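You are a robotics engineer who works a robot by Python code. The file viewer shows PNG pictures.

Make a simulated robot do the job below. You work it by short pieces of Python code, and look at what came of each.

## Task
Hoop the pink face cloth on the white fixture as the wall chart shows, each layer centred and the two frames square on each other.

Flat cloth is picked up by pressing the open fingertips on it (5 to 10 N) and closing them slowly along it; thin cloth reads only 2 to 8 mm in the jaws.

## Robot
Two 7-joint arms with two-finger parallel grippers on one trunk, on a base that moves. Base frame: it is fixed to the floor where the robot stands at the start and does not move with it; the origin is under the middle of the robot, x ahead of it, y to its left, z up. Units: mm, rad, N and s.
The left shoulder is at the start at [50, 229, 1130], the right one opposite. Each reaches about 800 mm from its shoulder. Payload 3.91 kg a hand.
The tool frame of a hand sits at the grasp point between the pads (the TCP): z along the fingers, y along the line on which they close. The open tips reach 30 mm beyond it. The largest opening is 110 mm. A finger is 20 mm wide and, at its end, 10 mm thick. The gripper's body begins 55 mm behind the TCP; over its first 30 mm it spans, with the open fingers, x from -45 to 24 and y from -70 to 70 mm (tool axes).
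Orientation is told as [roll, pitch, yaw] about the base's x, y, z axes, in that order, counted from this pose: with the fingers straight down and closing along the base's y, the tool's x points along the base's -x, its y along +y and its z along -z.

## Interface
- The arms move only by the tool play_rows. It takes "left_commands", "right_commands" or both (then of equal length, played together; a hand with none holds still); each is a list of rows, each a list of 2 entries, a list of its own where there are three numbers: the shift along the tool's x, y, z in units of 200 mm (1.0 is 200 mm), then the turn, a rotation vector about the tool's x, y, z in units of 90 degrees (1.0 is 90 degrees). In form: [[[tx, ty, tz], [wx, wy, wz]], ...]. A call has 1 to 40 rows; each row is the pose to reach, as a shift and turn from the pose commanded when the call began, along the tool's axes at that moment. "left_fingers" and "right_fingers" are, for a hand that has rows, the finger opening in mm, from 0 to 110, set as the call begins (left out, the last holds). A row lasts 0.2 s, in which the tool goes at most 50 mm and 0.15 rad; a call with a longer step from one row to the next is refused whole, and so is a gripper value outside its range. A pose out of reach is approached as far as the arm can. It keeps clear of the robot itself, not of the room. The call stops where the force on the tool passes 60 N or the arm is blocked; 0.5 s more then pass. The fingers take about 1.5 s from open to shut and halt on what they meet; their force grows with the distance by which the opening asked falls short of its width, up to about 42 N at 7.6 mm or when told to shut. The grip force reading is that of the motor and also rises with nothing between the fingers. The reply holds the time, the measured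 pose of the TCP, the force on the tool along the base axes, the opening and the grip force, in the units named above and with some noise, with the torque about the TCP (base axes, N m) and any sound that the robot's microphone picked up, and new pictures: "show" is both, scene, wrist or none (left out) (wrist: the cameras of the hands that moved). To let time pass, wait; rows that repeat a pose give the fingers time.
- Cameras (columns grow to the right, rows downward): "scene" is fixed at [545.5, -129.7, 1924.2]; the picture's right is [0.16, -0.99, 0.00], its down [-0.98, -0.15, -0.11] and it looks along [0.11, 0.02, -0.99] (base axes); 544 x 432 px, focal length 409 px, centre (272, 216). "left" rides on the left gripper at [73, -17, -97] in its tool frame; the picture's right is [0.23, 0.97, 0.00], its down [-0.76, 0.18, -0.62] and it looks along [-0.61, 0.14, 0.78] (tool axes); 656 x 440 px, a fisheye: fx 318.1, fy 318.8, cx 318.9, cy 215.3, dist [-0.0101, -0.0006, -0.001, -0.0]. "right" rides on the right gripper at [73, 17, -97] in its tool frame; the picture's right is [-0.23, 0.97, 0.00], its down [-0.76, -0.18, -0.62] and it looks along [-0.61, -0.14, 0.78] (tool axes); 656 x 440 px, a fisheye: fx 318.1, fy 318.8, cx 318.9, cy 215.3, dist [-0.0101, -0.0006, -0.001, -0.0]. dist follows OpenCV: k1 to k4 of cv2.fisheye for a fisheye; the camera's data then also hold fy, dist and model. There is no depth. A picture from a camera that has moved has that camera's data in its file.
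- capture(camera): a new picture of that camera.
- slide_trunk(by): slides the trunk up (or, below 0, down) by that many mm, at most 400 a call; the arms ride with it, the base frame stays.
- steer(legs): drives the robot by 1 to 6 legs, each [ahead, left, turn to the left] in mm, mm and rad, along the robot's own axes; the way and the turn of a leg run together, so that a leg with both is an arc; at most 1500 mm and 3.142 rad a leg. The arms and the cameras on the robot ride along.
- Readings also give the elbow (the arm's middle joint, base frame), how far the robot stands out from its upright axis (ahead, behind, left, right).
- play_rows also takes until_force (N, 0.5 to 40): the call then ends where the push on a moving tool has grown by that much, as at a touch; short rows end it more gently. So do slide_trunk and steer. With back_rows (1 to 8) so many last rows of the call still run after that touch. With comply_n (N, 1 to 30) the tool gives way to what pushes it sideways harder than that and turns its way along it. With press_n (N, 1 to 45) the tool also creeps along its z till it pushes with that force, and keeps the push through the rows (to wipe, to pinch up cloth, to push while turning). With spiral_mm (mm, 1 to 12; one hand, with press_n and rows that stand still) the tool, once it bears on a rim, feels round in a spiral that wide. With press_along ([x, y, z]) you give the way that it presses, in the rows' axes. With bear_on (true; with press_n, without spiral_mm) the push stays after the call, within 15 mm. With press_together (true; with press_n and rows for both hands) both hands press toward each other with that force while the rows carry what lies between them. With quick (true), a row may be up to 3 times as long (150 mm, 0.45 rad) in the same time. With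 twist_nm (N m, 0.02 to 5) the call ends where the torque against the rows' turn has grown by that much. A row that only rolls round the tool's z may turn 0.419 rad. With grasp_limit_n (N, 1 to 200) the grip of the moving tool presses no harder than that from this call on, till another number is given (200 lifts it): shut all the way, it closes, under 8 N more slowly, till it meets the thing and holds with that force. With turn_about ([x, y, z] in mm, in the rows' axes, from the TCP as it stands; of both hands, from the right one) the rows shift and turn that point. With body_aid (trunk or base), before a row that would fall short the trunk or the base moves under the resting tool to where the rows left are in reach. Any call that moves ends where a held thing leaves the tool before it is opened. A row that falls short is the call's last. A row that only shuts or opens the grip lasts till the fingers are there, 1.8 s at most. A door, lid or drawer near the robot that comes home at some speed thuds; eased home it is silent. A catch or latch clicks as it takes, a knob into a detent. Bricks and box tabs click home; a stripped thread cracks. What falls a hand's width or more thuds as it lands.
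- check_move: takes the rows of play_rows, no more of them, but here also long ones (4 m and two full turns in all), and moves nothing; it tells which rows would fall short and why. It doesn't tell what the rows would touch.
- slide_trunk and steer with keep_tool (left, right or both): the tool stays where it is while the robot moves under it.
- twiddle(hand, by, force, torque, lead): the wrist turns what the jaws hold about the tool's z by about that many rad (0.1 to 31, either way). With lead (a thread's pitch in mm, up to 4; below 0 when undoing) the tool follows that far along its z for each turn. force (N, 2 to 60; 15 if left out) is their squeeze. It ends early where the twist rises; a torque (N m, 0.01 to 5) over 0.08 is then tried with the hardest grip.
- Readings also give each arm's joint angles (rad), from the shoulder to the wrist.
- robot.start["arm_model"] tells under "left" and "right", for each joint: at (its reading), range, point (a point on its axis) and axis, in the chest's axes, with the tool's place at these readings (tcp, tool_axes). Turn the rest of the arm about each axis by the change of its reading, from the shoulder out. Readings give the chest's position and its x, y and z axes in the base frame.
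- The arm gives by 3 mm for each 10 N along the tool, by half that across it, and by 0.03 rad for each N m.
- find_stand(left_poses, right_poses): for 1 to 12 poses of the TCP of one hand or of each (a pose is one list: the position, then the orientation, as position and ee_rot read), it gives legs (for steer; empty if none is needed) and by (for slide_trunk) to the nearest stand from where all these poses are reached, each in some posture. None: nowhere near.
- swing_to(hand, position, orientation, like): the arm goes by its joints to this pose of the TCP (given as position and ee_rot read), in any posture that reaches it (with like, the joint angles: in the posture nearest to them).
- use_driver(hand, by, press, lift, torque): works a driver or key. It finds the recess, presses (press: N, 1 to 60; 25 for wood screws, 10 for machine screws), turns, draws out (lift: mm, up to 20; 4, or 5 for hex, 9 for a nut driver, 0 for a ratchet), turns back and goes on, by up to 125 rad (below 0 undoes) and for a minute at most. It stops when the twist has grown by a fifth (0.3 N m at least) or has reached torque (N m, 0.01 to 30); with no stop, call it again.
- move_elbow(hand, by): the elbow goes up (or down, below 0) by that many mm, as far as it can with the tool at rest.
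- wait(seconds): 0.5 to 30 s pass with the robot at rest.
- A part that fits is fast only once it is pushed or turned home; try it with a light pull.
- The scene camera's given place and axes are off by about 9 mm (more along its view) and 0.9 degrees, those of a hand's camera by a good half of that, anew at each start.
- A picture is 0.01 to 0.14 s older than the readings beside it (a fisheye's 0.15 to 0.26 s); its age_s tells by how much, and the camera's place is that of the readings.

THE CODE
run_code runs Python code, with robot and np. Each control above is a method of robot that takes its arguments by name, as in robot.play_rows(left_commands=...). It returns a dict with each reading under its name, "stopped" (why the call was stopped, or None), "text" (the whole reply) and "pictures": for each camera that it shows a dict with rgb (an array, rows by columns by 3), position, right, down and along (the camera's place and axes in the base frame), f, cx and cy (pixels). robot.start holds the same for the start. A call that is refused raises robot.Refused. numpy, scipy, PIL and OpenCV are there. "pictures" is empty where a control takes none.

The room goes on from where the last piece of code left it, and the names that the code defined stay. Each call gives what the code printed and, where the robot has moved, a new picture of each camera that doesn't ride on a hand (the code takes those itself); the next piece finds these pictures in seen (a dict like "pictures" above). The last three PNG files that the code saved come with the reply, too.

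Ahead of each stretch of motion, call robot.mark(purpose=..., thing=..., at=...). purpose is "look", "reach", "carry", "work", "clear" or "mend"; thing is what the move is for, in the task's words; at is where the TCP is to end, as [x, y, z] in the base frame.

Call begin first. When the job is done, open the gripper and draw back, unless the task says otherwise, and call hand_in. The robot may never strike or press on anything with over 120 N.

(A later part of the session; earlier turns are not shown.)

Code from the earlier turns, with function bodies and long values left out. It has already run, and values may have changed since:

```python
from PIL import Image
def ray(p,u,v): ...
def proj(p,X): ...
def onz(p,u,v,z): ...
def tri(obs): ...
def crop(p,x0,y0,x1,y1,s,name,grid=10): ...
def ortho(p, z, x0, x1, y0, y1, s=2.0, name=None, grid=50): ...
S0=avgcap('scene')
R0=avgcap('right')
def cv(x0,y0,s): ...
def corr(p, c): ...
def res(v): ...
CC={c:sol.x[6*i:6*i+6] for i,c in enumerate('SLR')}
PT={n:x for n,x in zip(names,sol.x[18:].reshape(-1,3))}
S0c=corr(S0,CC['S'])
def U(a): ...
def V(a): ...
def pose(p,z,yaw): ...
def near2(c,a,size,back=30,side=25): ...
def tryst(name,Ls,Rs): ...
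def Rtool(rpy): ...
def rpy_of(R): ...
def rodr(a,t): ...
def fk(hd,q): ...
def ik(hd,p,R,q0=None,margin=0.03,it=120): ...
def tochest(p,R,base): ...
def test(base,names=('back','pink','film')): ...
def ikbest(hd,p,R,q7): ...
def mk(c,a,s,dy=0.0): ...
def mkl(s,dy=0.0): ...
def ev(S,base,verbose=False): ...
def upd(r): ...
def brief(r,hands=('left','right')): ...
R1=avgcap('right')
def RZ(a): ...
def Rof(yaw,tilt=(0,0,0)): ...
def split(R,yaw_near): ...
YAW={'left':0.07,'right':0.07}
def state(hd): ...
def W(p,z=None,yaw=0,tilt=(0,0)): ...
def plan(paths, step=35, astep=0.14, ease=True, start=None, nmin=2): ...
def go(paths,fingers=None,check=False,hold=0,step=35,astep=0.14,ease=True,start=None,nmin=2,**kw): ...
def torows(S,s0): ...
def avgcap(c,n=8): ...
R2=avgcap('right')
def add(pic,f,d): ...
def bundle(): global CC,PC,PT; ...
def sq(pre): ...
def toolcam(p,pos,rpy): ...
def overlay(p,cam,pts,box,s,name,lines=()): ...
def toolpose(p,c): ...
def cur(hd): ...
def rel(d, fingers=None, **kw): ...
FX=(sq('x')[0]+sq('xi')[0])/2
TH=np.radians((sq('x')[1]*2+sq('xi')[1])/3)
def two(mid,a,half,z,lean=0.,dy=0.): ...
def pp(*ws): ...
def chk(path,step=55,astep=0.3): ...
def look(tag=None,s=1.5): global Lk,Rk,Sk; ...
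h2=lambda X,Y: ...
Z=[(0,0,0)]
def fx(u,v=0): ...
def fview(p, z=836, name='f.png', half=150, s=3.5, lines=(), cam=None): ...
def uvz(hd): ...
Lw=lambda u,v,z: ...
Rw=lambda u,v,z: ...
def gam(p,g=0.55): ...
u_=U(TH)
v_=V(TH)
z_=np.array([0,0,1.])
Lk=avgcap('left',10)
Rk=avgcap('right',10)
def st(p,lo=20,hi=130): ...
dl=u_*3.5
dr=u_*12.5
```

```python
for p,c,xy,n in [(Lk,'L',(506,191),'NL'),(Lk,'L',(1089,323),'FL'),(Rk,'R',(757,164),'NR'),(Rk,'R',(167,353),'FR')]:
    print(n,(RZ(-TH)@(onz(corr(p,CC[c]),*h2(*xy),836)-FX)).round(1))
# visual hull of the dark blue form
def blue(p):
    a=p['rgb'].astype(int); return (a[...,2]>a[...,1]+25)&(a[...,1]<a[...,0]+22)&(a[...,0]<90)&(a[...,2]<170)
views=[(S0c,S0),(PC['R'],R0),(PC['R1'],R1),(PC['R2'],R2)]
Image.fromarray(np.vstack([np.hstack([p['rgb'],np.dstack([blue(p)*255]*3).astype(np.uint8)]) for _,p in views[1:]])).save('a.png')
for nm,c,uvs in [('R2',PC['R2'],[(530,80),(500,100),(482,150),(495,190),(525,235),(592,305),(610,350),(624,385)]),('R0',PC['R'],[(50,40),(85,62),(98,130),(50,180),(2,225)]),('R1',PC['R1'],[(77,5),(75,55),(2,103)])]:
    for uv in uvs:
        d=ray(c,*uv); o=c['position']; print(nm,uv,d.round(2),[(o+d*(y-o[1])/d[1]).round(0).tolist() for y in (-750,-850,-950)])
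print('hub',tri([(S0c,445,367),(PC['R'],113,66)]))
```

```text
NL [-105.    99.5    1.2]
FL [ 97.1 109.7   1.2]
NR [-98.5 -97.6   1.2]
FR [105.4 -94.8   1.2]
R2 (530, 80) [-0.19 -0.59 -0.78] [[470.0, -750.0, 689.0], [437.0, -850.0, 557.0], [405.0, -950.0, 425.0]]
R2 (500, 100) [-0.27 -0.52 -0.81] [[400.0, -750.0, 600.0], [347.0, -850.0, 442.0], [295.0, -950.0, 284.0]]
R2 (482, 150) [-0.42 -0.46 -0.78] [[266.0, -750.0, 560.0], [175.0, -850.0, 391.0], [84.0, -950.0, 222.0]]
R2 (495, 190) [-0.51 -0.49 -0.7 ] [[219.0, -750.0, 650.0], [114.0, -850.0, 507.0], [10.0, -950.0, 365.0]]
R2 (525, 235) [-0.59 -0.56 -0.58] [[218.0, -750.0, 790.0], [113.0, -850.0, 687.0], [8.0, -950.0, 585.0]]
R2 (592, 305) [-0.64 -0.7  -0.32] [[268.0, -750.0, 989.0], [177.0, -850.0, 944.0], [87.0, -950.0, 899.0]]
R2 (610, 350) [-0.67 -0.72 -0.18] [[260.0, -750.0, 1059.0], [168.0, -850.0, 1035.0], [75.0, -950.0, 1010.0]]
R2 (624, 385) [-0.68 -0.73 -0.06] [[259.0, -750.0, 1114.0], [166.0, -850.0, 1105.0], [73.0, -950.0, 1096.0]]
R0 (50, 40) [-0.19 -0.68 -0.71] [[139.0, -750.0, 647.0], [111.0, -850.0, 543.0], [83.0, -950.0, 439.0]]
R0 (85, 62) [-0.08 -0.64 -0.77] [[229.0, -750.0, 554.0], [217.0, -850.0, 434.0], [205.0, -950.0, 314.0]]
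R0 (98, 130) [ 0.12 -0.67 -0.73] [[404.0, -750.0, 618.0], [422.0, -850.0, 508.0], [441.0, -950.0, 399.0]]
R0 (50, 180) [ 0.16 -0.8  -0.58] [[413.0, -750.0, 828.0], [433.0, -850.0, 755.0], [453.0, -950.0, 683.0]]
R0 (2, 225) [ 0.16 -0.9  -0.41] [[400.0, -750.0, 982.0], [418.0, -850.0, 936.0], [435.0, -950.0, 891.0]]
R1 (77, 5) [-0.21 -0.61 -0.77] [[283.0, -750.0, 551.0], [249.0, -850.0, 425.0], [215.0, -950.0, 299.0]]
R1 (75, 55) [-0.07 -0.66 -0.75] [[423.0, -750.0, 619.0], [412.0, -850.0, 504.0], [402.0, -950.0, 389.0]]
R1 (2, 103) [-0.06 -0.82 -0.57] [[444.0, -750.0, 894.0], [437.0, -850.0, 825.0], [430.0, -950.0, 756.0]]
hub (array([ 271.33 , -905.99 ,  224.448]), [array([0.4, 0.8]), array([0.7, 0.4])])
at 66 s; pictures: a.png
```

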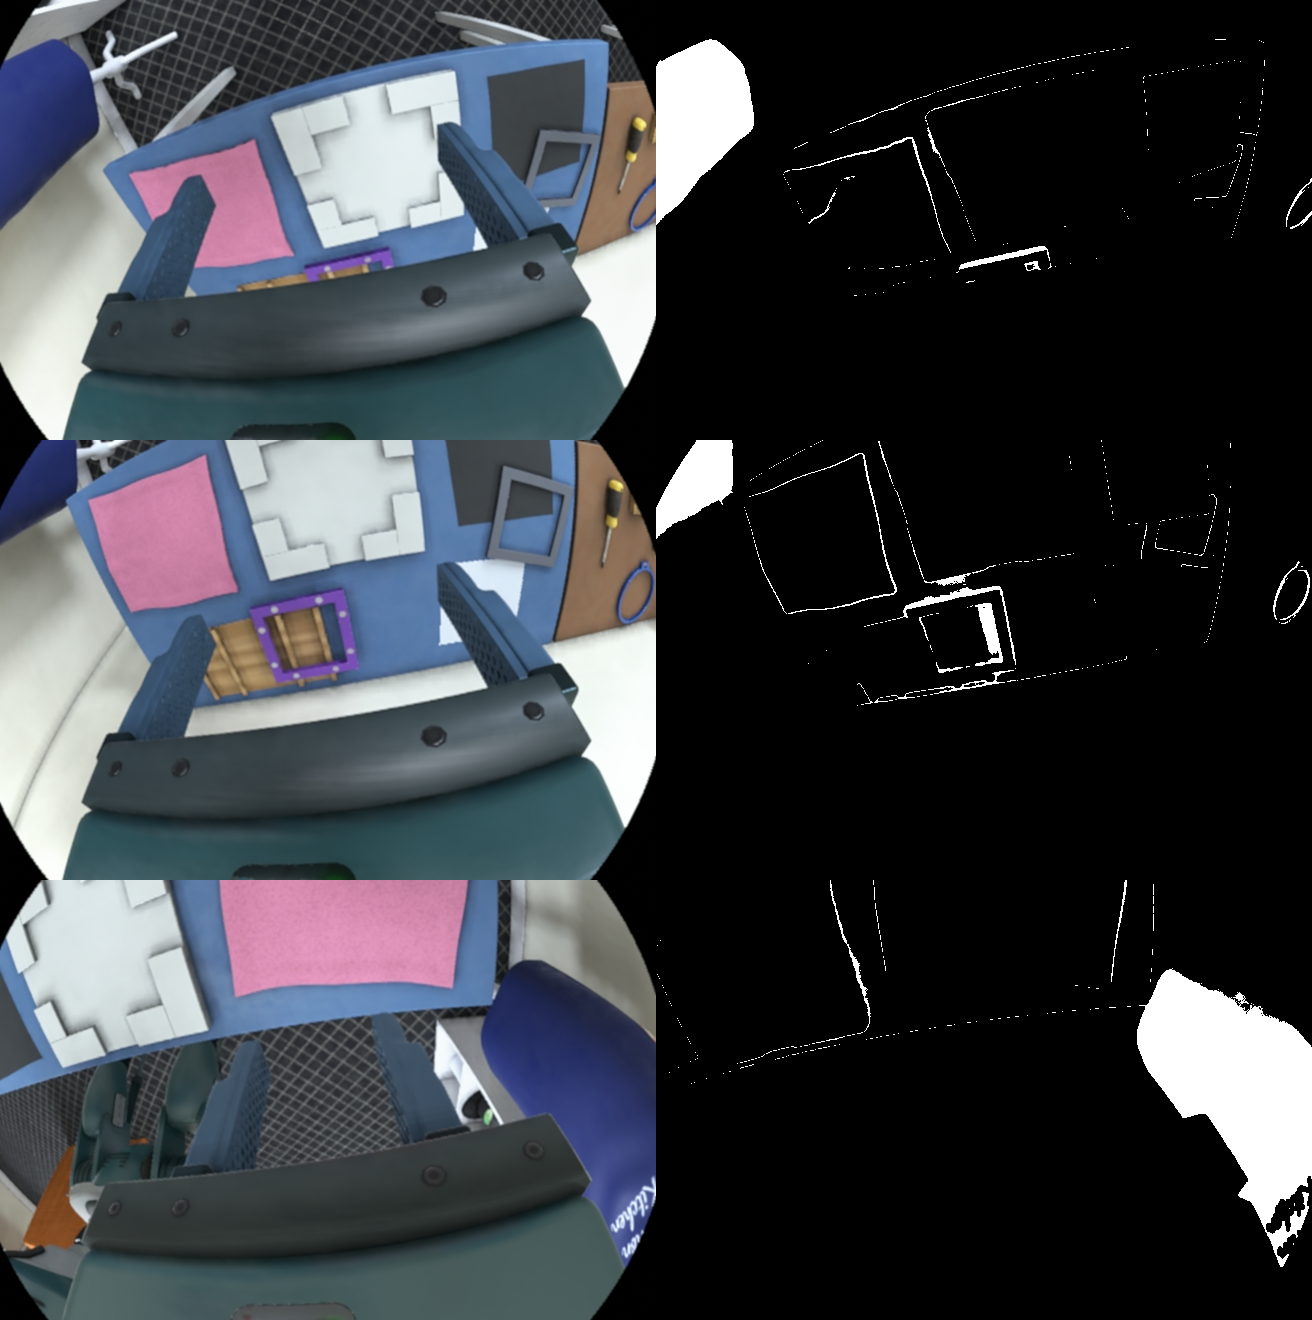

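```python
print('shelf corner',tri([(corr(S0,CC['S']),405,413),(PC['R2'],437,139)]))
def two2(mid,a,half,z,lean=0.):
    l,r=two(mid,a,half,z,lean); l[3]-=np.pi; return l,r
cpk,ap,_=sq('p'); ap=np.radians(ap); print({k:PT[k].round(1) for k in ('pNL','pNR','pFL','pFR')})
mp=np.array([505.,-426,0])
seq=[two2(mp,ap,97,856),two2(mp+U(ap)*40,ap,97,980),two2(mp+U(ap)*100+V(ap)*30,ap,97,1080),two2(fx(100),TH,97,1080),two2(fx(0),TH,97,1000),two2(fx(-85),TH,97,870)]
for base in [(140,-100,-0.2,1200),(140,-100,-0.2,1260),(140,-125,-0.25,1260)]:
    print(base)
    for j,hd in enumerate(('left','right')):
        q=np.array([1.2,0.2,-1.4,1.6,-1.9,1.6,0.3 if j==0 else 2.3])
        for w in seq:
            w=w[j]; p,R=tochest(w,Rof(w[3]),base); q,e,er,pts=ik(hd,p,R,q)
            print(' ',hd,w[:3].round(0),f'{e:.0f} {er:.2f}',q.round(2),(RZ(base[2])@pts[3]+[base[0],base[1],base[3]]).round(0))
```

```text
shelf corner (array([   7.356, -861.392,  -26.56 ]), [array([1.1, 0.1]), array([-1.1,  0. ])])
{'pNL': array([ 467.7, -306.6,  824.4]), 'pNR': array([ 461.9, -545. ,  825.6]), 'pFL': array([ 708.9, -314.7,  826.8]), 'pFR': array([ 701.6, -553.2,  825.3])}
(140, -100, -0.2, 1200)
  left [ 508. -329.  856.] 0 0.00 [ 1.16 -0.24 -1.56  1.08 -1.98  1.48 -0.06] [ 481.  -32. 1081.]
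  left [ 548. -330.  980.] 0 0.00 [ 1.37 -0.24 -1.4   1.07 -1.85  1.67 -0.12] [ 502.  -34. 1145.]
  left [ 609. -302. 1080.] 0 0.00 [ 1.57 -0.2  -1.28  0.92 -1.76  1.8  -0.3 ] [ 512.  -25. 1205.]
  left [ 651.  -30. 1080.] 0 0.00 [ 1.44  0.62 -1.16  1.64 -1.66  1.91 -0.33] [ 524.  225. 1173.]
  left [ 551.  -36. 1000.] 0 0.00 [ 1.24  0.72 -1.22  2.05 -1.74  1.79 -0.03] [ 502.  254. 1127.]
  left [467. -42. 870.] 0 0.00 [ 0.96  0.72 -1.45  2.2  -2.11  1.6   0.14] [ 472.  259. 1061.]
  right [ 502. -523.  856.] 0 0.00 [ 1.02  1.09 -1.34  1.7  -1.86  1.34  2.01] [ 228. -622. 1119.]
  right [ 542. -524.  980.] 0 0.00 [ 1.25  1.03 -1.24  1.65 -1.73  1.64  1.99] [ 257. -619. 1152.]
  right [ 603. -496. 1080.] 0 0.00 [ 1.47  0.79 -1.19  1.4  -1.69  1.87  1.98] [ 328. -584. 1185.]
  right [ 664. -223. 1080.] 0 0.00 [ 1.54  0.12 -1.27  1.13 -1.73  1.83  2.29] [ 444. -414. 1196.]
  right [ 564. -230. 1000.] 0 0.00 [ 1.33  0.36 -1.31  1.7  -1.77  1.77  2.59] [ 409. -481. 1135.]
  right [ 479. -235.  870.] 0 0.00 [ 1.07  0.5  -1.49  1.94 -2.04  1.58  2.73] [ 361. -512. 1067.]
(140, -100, -0.2, 1260)
  left [ 508. -329.  856.] 0 0.00 [ 1.06 -0.29 -1.62  0.93 -2.03  1.37 -0.13] [ 462.  -40. 1116.]
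  left [ 548. -330.  980.] 0 0.00 [ 1.28 -0.25 -1.46  1.02 -1.91  1.57 -0.15] [ 494.  -35. 1176.]
  left [ 609. -302. 1080.] 0 0.00 [ 1.46 -0.18 -1.34  0.95 -1.81  1.71 -0.29] [ 513.  -20. 1232.]
  left [ 651.  -30. 1080.] 0 0.00 [ 1.35  0.65 -1.24  1.66 -1.73  1.78 -0.34] [ 517.  233. 1211.]
  left [ 551.  -36. 1000.] 0 0.00 [ 1.16  0.73 -1.33  2.02 -1.86  1.66 -0.06] [ 494.  258. 1168.]
  left [467. -42. 870.] 0 0.00 [ 0.89  0.7  -1.55  2.08 -2.23  1.47  0.11] [ 462.  256. 1103.]
  right [ 502. -523.  856.] 0 0.00 [ 0.94  1.02 -1.39  1.58 -1.91  1.21  1.99] [ 237. -612. 1157.]
  right [ 542. -524.  980.] 0 0.00 [ 1.17  1.02 -1.3   1.62 -1.78  1.5   1.98] [ 257. -616. 1194.]
  right [ 603. -496. 1080.] 0 0.00 [ 1.38  0.82 -1.24  1.43 -1.73  1.74  1.98] [ 320. -587. 1223.]
  right [ 664. -223. 1080.] 0 0.00 [ 1.44  0.14 -1.32  1.16 -1.78  1.73  2.29] [ 440. -419. 1225.]
  right [ 564. -230. 1000.] 0 0.00 [ 1.25  0.37 -1.39  1.67 -1.87  1.66  2.57] [ 401. -482. 1169.]
  right [ 479. -235.  870.] 0 0.00 [ 0.99  0.48 -1.57  1.83 -2.14  1.46  2.69] [ 352. -504. 1105.]
(140, -125, -0.25, 1260)
  left [ 508. -329.  856.] 0 0.00 [ 1.06 -0.12 -1.61  1.14 -2.05  1.39 -0.04] [ 488.  -36. 1109.]
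  left [ 548. -330.  980.] 0 0.00 [ 1.26 -0.08 -1.45  1.23 -1.91  1.6  -0.07] [ 519.  -31. 1169.]
  left [ 609. -302. 1080.] 0 0.00 [ 1.44 -0.01 -1.33  1.17 -1.79  1.74 -0.21] [ 538.  -14. 1224.]
  left [ 651.  -30. 1080.] 0 0.00 [ 1.34  0.8  -1.22  1.75 -1.7   1.77 -0.35] [ 514.  232. 1213.]
  left [ 551.  -36. 1000.] 0 0.00 [ 1.14  0.89 -1.31  2.11 -1.84  1.63 -0.08] [ 489.  258. 1176.]
  left [467. -42. 870.] 0 0.00 [ 0.85  0.84 -1.53  2.16 -2.25  1.43  0.1 ] [ 461.  254. 1115.]
  right [ 502. -523.  856.] 0 0.00 [ 0.96  0.92 -1.4   1.58 -1.95  1.26  2.05] [ 238. -628. 1146.]
  right [ 542. -524.  980.] 0 0.00 [ 1.18  0.91 -1.31  1.61 -1.81  1.53  2.03] [ 262. -632. 1187.]
  right [ 603. -496. 1080.] 0 0.00 [ 1.39  0.7  -1.26  1.41 -1.74  1.74  2.03] [ 325. -600. 1222.]
  right [ 664. -223. 1080.] 0 0.00 [ 1.46 -0.01 -1.33  1.04 -1.79  1.72  2.27] [ 436. -415. 1230.]
  right [ 564. -230. 1000.] 0 0.00 [ 1.26  0.23 -1.41  1.59 -1.87  1.66  2.57] [ 402. -482. 1170.]
  right [ 479. -235.  870.] 0 0.00 [ 1.02  0.35 -1.6   1.76 -2.13  1.46  2.7 ] [ 356. -506. 1103.]
at 66 s; pictures: none, as the robot has not moved
```

```python
robot.mark(purpose='reach',thing='pink face cloth',at=[508,-329,880])
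r=upd(robot.steer(legs=[[-29,-123,-0.27]])); YAW['left']-=0.27; YAW['right']-=0.27
brief(r); print(r['chest position'],r['robot x, y, heading'])
look(s=1.5); fview(Sk,lines=(104,))
sl,sr=state('left'),state('right'); print(sl,sr)
```

```text
t 68.0 stopped None
  left [426.2, -259.6, 899.9] [-0.001, 0.003, -1.772] F [-0.7, 0.3, 0.1] T [0.03, 0.04, -0.02] open 70.4 gf 0.0 q [ 0.74 -0.08 -1.2   1.72 -2.41  2.    3.01] el [434.5, 21.3, 980.5]
  right [391.1, -413.6, 900.5] [0.009, 0.002, 1.362] F [-0.3, -0.3, -0.1] T [-0.01, -0.04, -0.03] open 75.7 gf 0.0 q [ 0.95  1.18 -1.33  2.3  -1.96  1.48  2.7 ] el [196.7, -640.2, 1128.7]
[139.7, -109.2, 1202.5] [137.7, -109.4, -0.199]
[ 426.061 -259.639  899.716    4.512    0.003    0.001] [ 391.488 -413.501  900.229   -4.921    0.001    0.01 ]
at 68 s; pictures: scene, h.png, o.png, f.png
```

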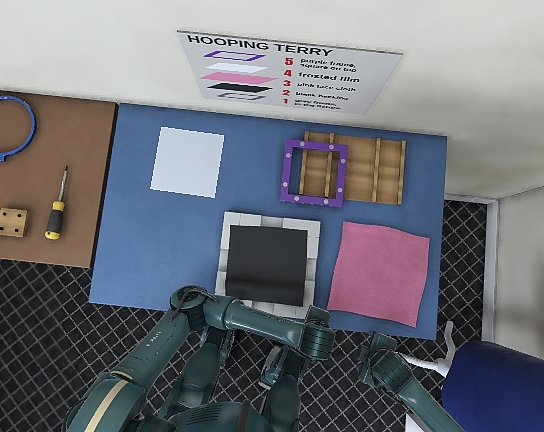

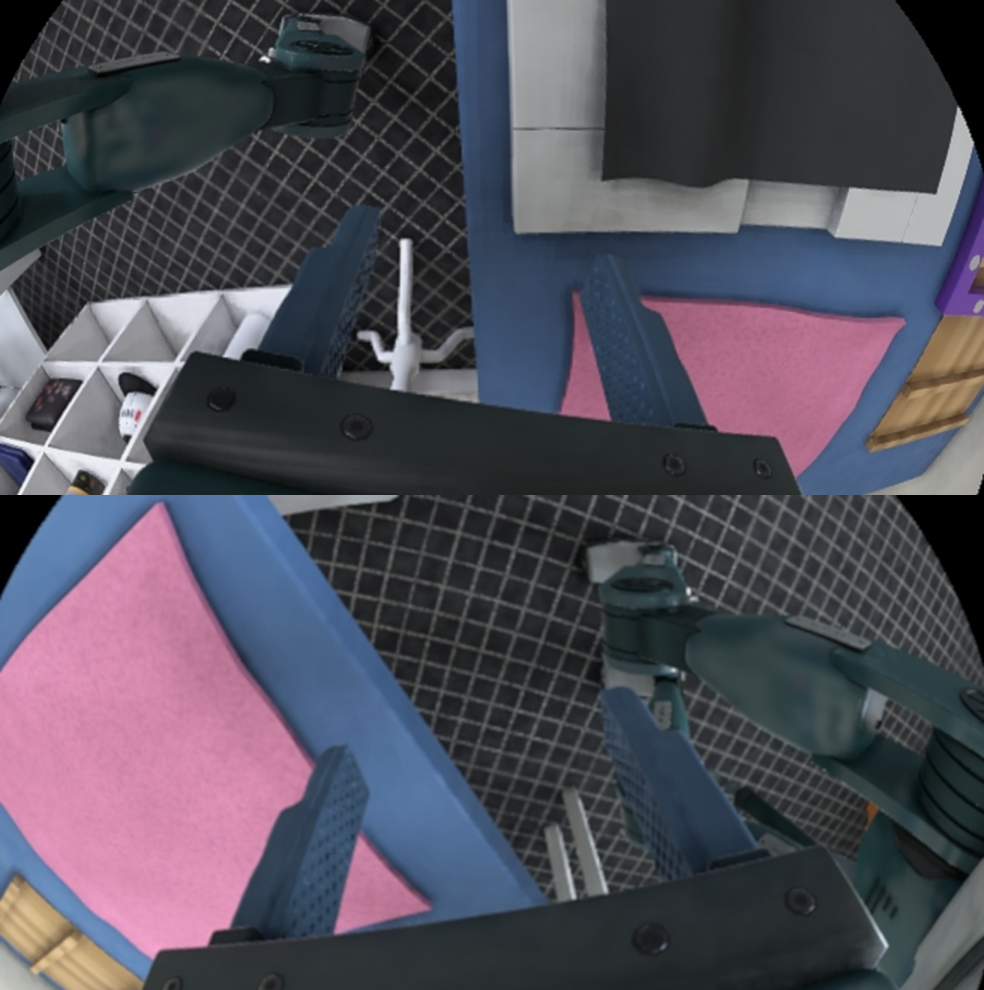

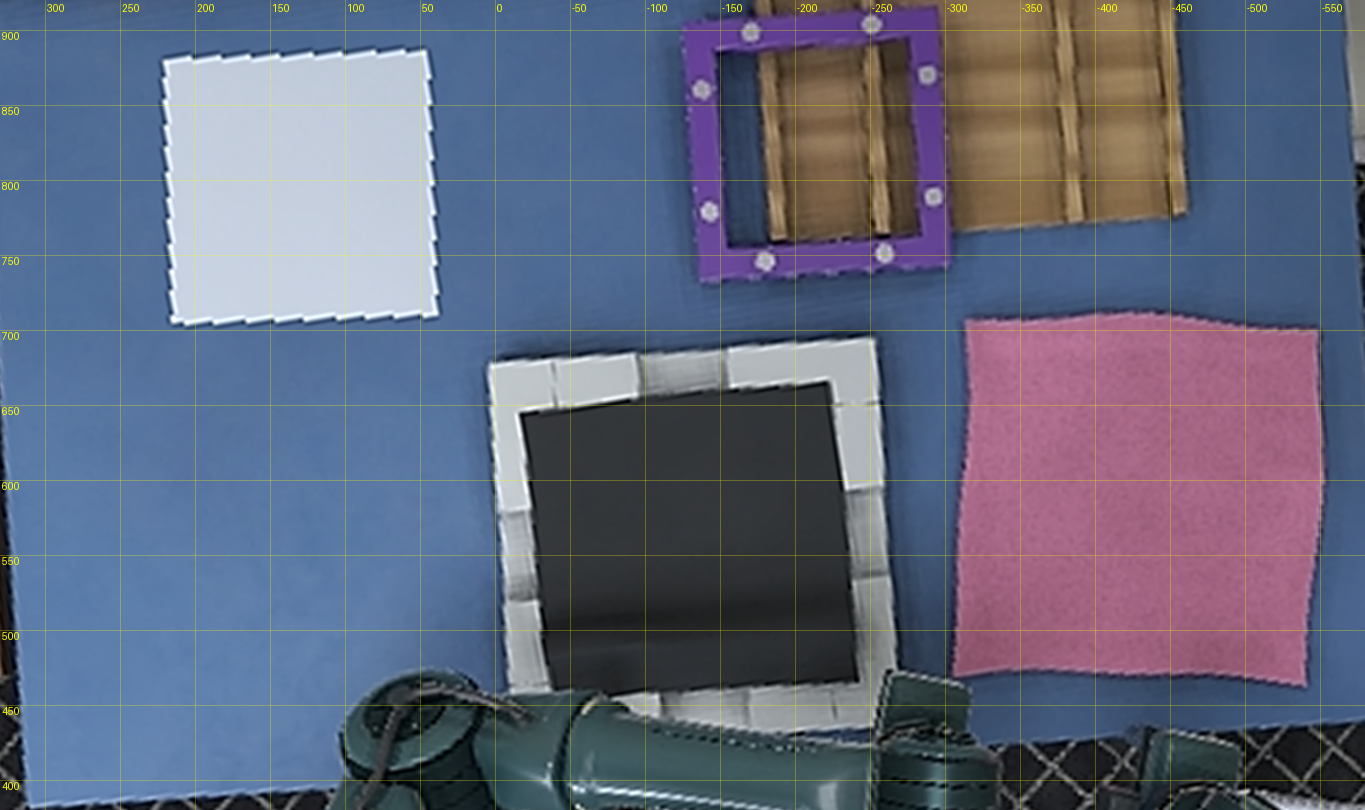

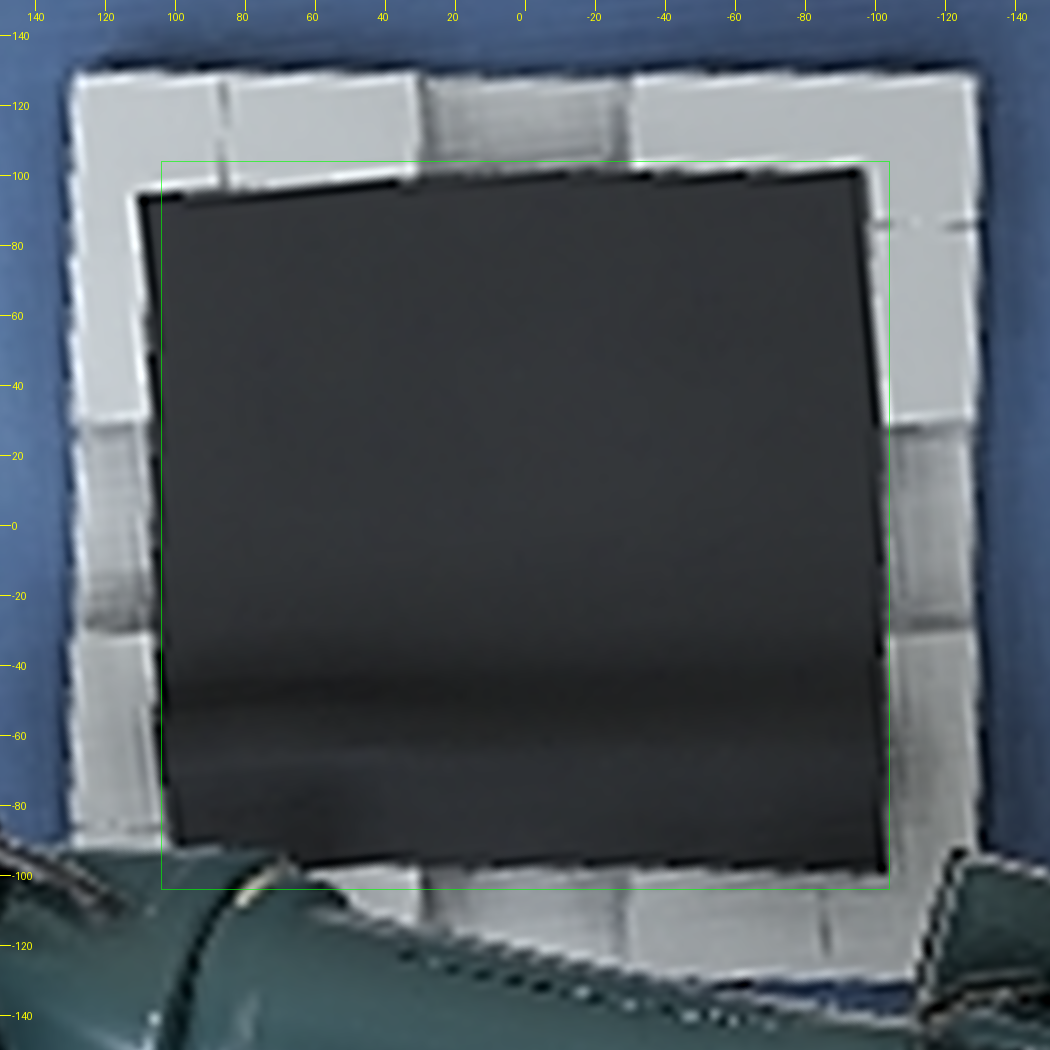

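```python
ortho(corr(Sk,CC['S']),825,440,730,-580,-280,4,'a.png',20)
ap=np.radians(-1.6); HP=97
mp=np.array([507.,-426,0])
A=two2(mp,ap,HP,874)
path={'left':[W((470,-290),905,3.0),A[0]],'right':[W((455,-490),905,-4.82),A[1]]}
go(path,check=True)
seq=pp(two2(mp,ap,97,856),two2(mp+U(ap)*30,ap,97,960),two2(mp+U(ap)*110+V(ap)*30,ap,97,1060),two2(fx(110),TH,97,1060),two2(fx(0),TH,97,985),two2(fx(-85),TH,97,870))
chk({hd:path[hd]+seq[hd] for hd in path})
```

```text
23 rows: every row is in reach
26 every row is in reach
at 68 s; pictures: scene, a.png
```

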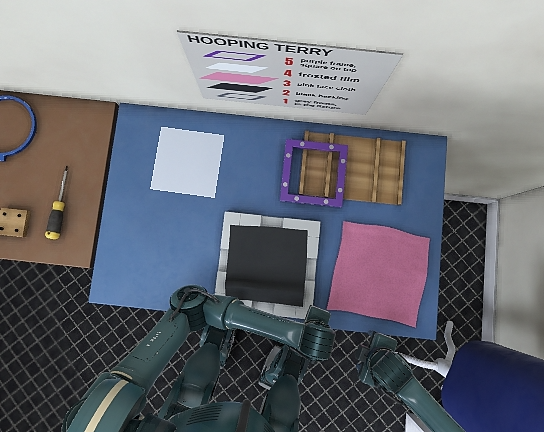

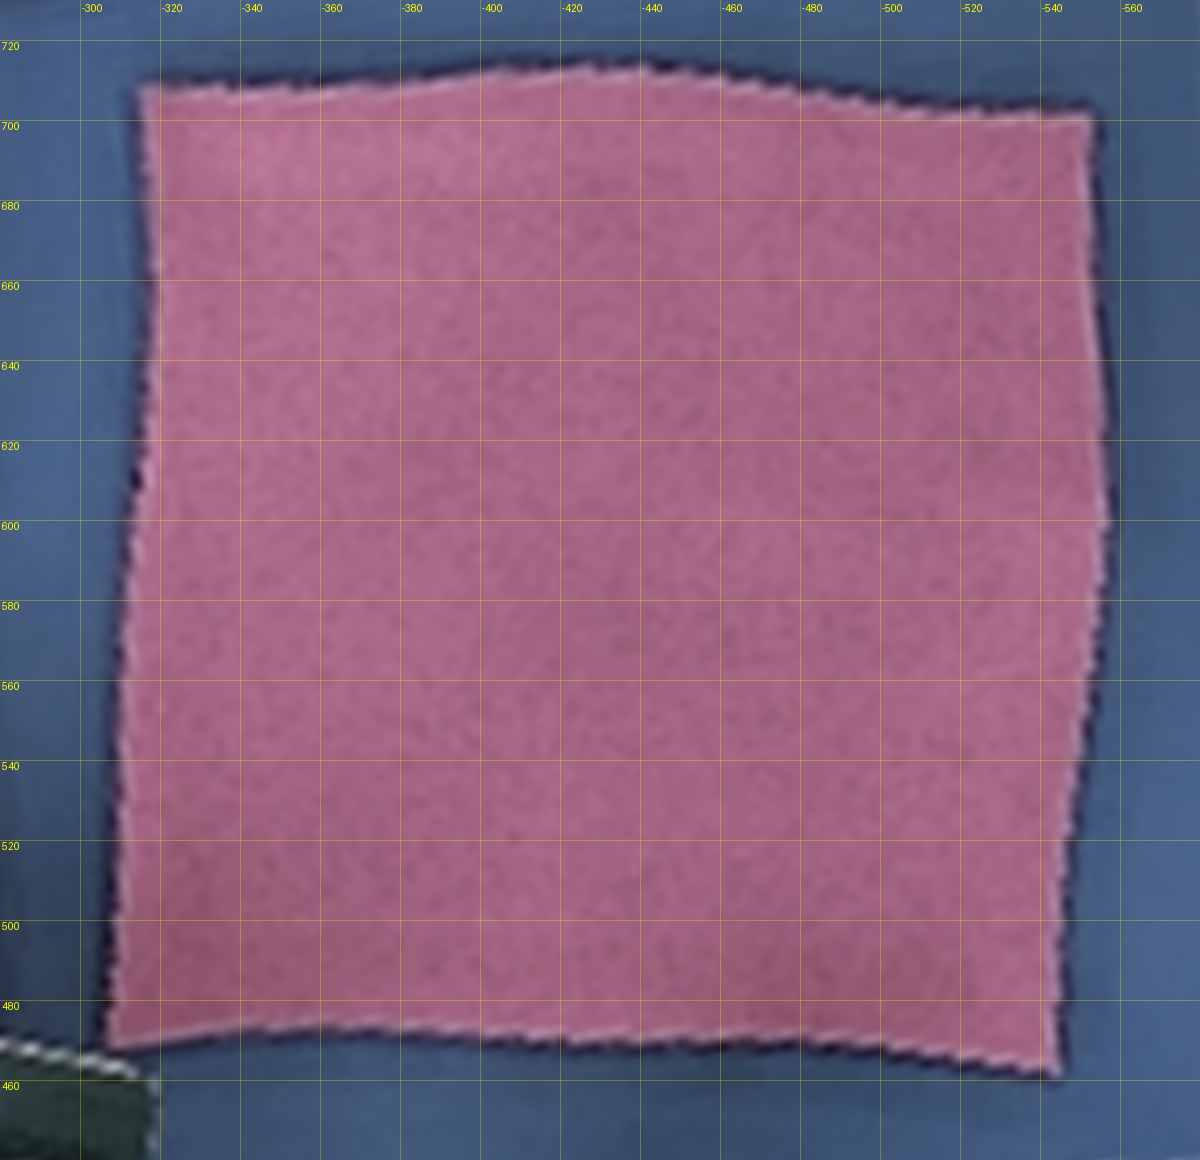

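```python
ap=np.radians(-1.8); mp=np.array([506.5,-426.5,0]); A=two2(mp,ap,HP,866)
path={'left':[W((470,-290),905,3.0),A[0]],'right':[W((455,-490),905,-4.82),A[1]]}
robot.mark(purpose='reach',thing='pink face cloth',at=[float(A[0][0]),float(A[0][1]),866])
go(path,fingers={'left':54,'right':54}); print(state('left')-A[0],state('right')-A[1]); look(s=2)
```

```text
t 73.1 stopped None
  left [509.0, -330.5, 866.0] [-0.005, 0.0, 1.539] F [-0.3, 0.0, -0.1] T [0.03, -0.02, 0.02] open 53.2 gf 0.0 q [ 1.24 -0.21 -1.65  1.14 -1.87  1.43 -0.02] el [494.8, -31.9, 1102.5]
  right [503.4, -525.3, 866.9] [0.0, 0.003, 1.536] F [-0.1, 0.4, -1.2] T [-0.01, -0.01, 0.03] open 54.1 gf 0.0 q [ 0.99  1.07 -1.28  1.71 -1.87  1.39  2.04] el [227.0, -628.6, 1116.7]
[-0.53  -0.953 -0.639 -0.001 -0.    -0.005] [-0.354 -2.295  0.545 -0.004 -0.002 -0.   ]
at 73 s; pictures: scene, h.png, o.png
```

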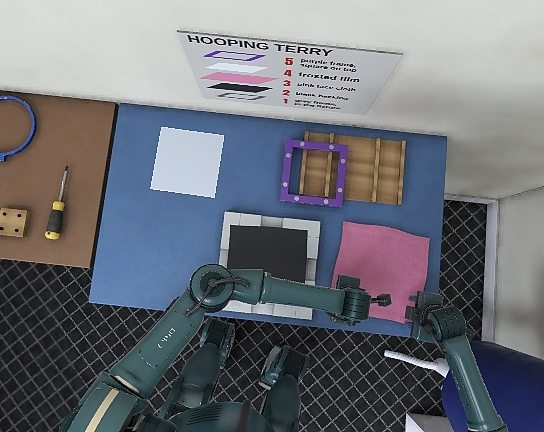

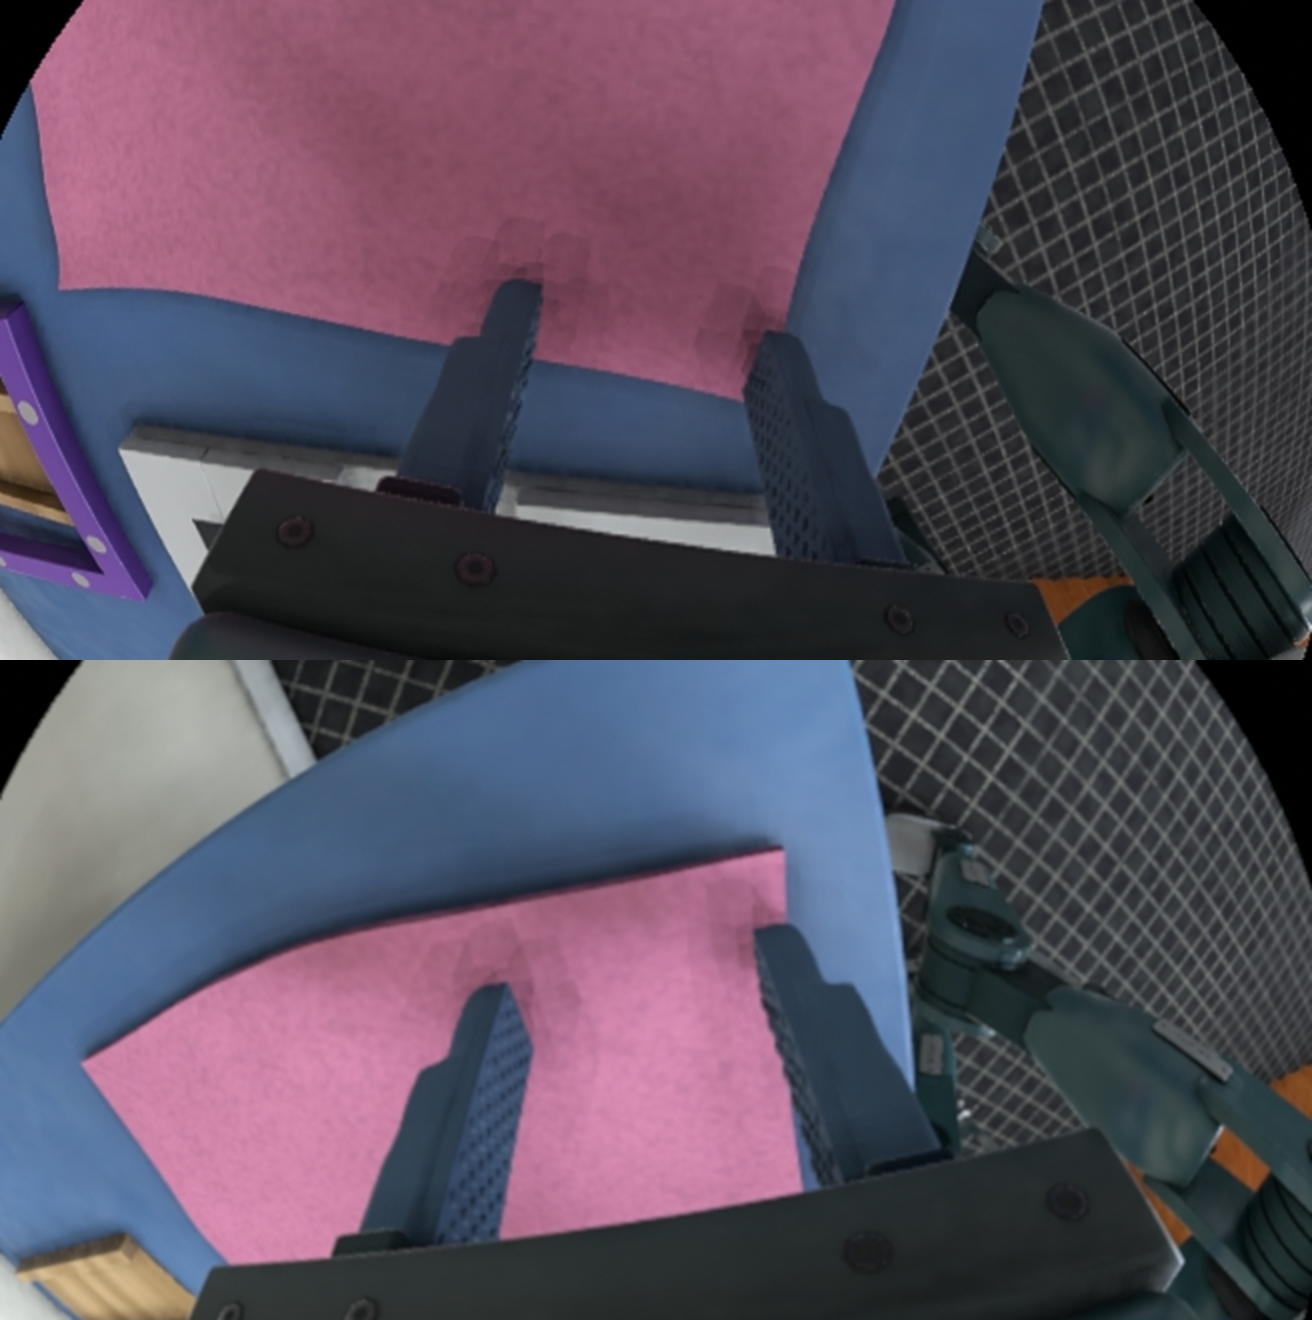

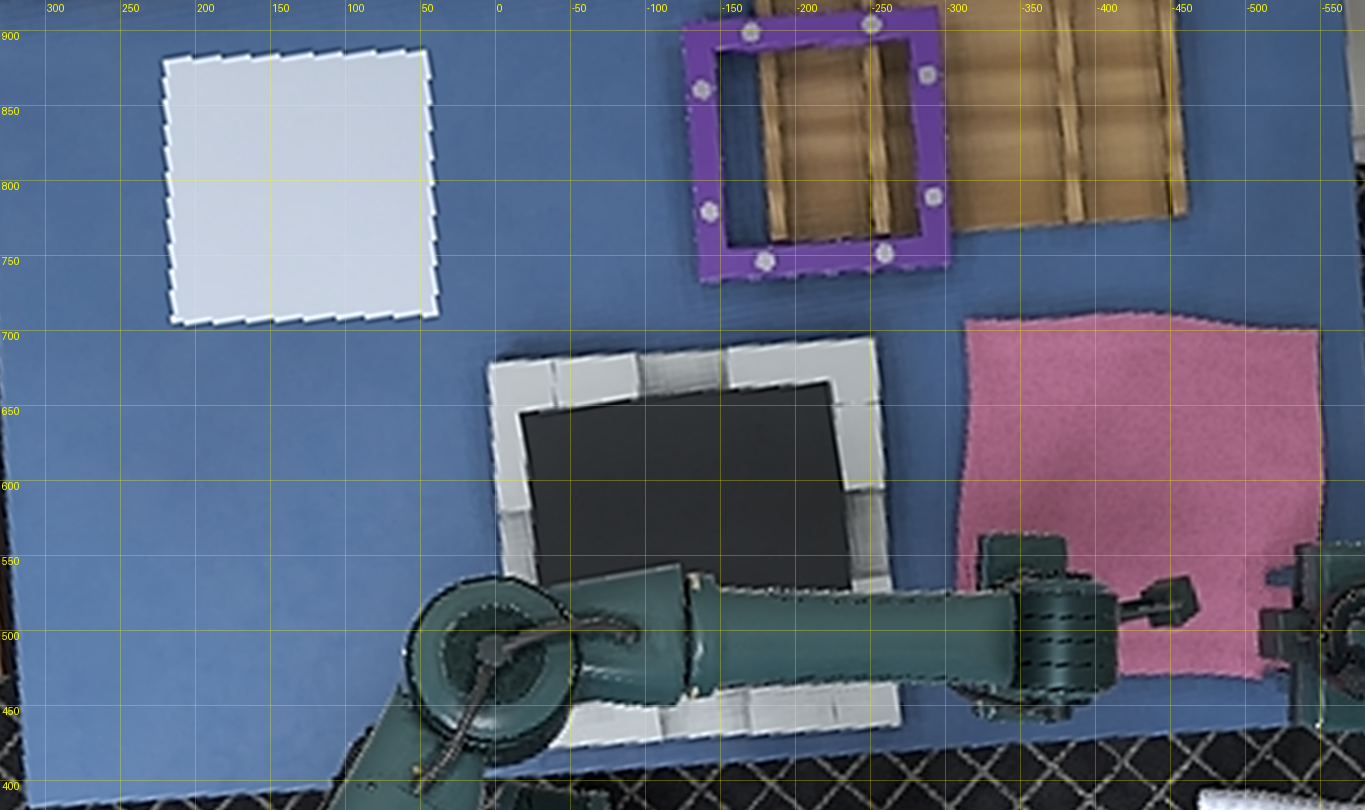

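```python
A=two2(mp+[0.5,0,0],ap,HP,858)
robot.mark(purpose='work',thing='pink face cloth',at=[float(A[0][0]),float(A[0][1]),853])
go(pp(A),step=5)
r=rel({'left':Z*5,'right':Z*5},press_n=8); print(state('left'),state('right'))
```

```text
t 74.0 stopped None
  left [511.8, -330.4, 858.3] [0.003, -0.001, 1.539] F [0.4, 0.4, 0.0] T [-0.01, 0.03, 0.03] open 53.2 gf 0.0 q [ 1.22 -0.21 -1.65  1.11 -1.87  1.42 -0.04] el [490.1, -35.1, 1097.7]
  right [504.4, -523.0, 858.5] [-0.001, 0.001, 1.544] F [-0.4, -0.1, -0.2] T [0.02, -0.01, -0.02] open 54.1 gf 0.0 q [ 0.98  1.06 -1.29  1.7  -1.88  1.37  2.03] el [230.2, -627.0, 1113.2]
t 75.1 stopped None
  left [510.9, -330.9, 854.2] [0.001, 0.005, 1.538] F [-0.1, 1.3, 8.2] T [0.05, -0.03, -0.01] open 53.2 gf 0.0 q [ 1.22 -0.22 -1.66  1.1  -1.88  1.41 -0.04] el [491.1, -36.2, 1097.7]
  right [505.1, -522.0, 853.4] [-0.003, 0.003, 1.544] F [-1.5, -1.9, 9.1] T [-0.05, 0.07, 0.02] open 54.1 gf 0.0 q [ 0.97  1.05 -1.29  1.69 -1.89  1.36  2.03] el [231.0, -625.5, 1111.1]
  left_mean force [0.3, 0.34, 4.32]
  right_mean force [-0.59, -0.63, 5.09]
[ 511.079 -331.032  853.615    1.54    -0.005    0.001] [ 503.978 -521.919  853.63    -4.739   -0.004   -0.004]
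at 75 s; pictures: scene
```

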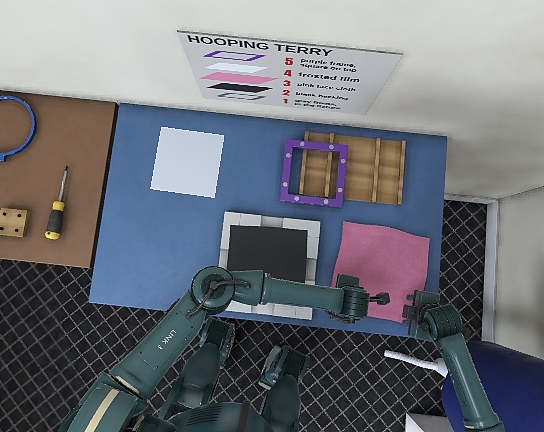

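```python
look(s=1.5); Lq,Rq=Lk,Rk; Image.open('h.png').save('h0.png')
r=rel({'left':Z,'right':Z},fingers={'left':0,'right':0},grasp_limit_n=7)
print(state('left'),state('right')); look(s=2); Lp,Rp,Sp=Lk,Rk,Sk
```

```text
t 78.7 stopped None
  left [510.9, -331.1, 852.8] [-0.001, 0.003, 1.538] F [1.9, -1.1, 7.9] T [-0.02, -0.05, -0.02] open 12.6 gf 5.3 q [ 1.22 -0.22 -1.66  1.1  -1.88  1.41 -0.04] el [490.3, -38.1, 1100.0]
  right [505.0, -522.1, 853.8] [-0.001, -0.001, 1.545] F [-0.5, 1.0, 8.1] T [0.01, -0.05, 0.0] open 12.1 gf 4.6 q [ 0.97  1.05 -1.29  1.69 -1.89  1.36  2.02] el [231.0, -625.5, 1111.1]
  left_mean force [0.16, -0.05, 8.28]
  right_mean force [-0.23, -0.33, 7.79]
[ 510.104 -331.508  852.784    1.538   -0.002   -0.002] [ 504.331 -521.964  853.672   -4.738    0.001   -0.001]
at 79 s; pictures: scene, h0.png, h.png, o.png
```

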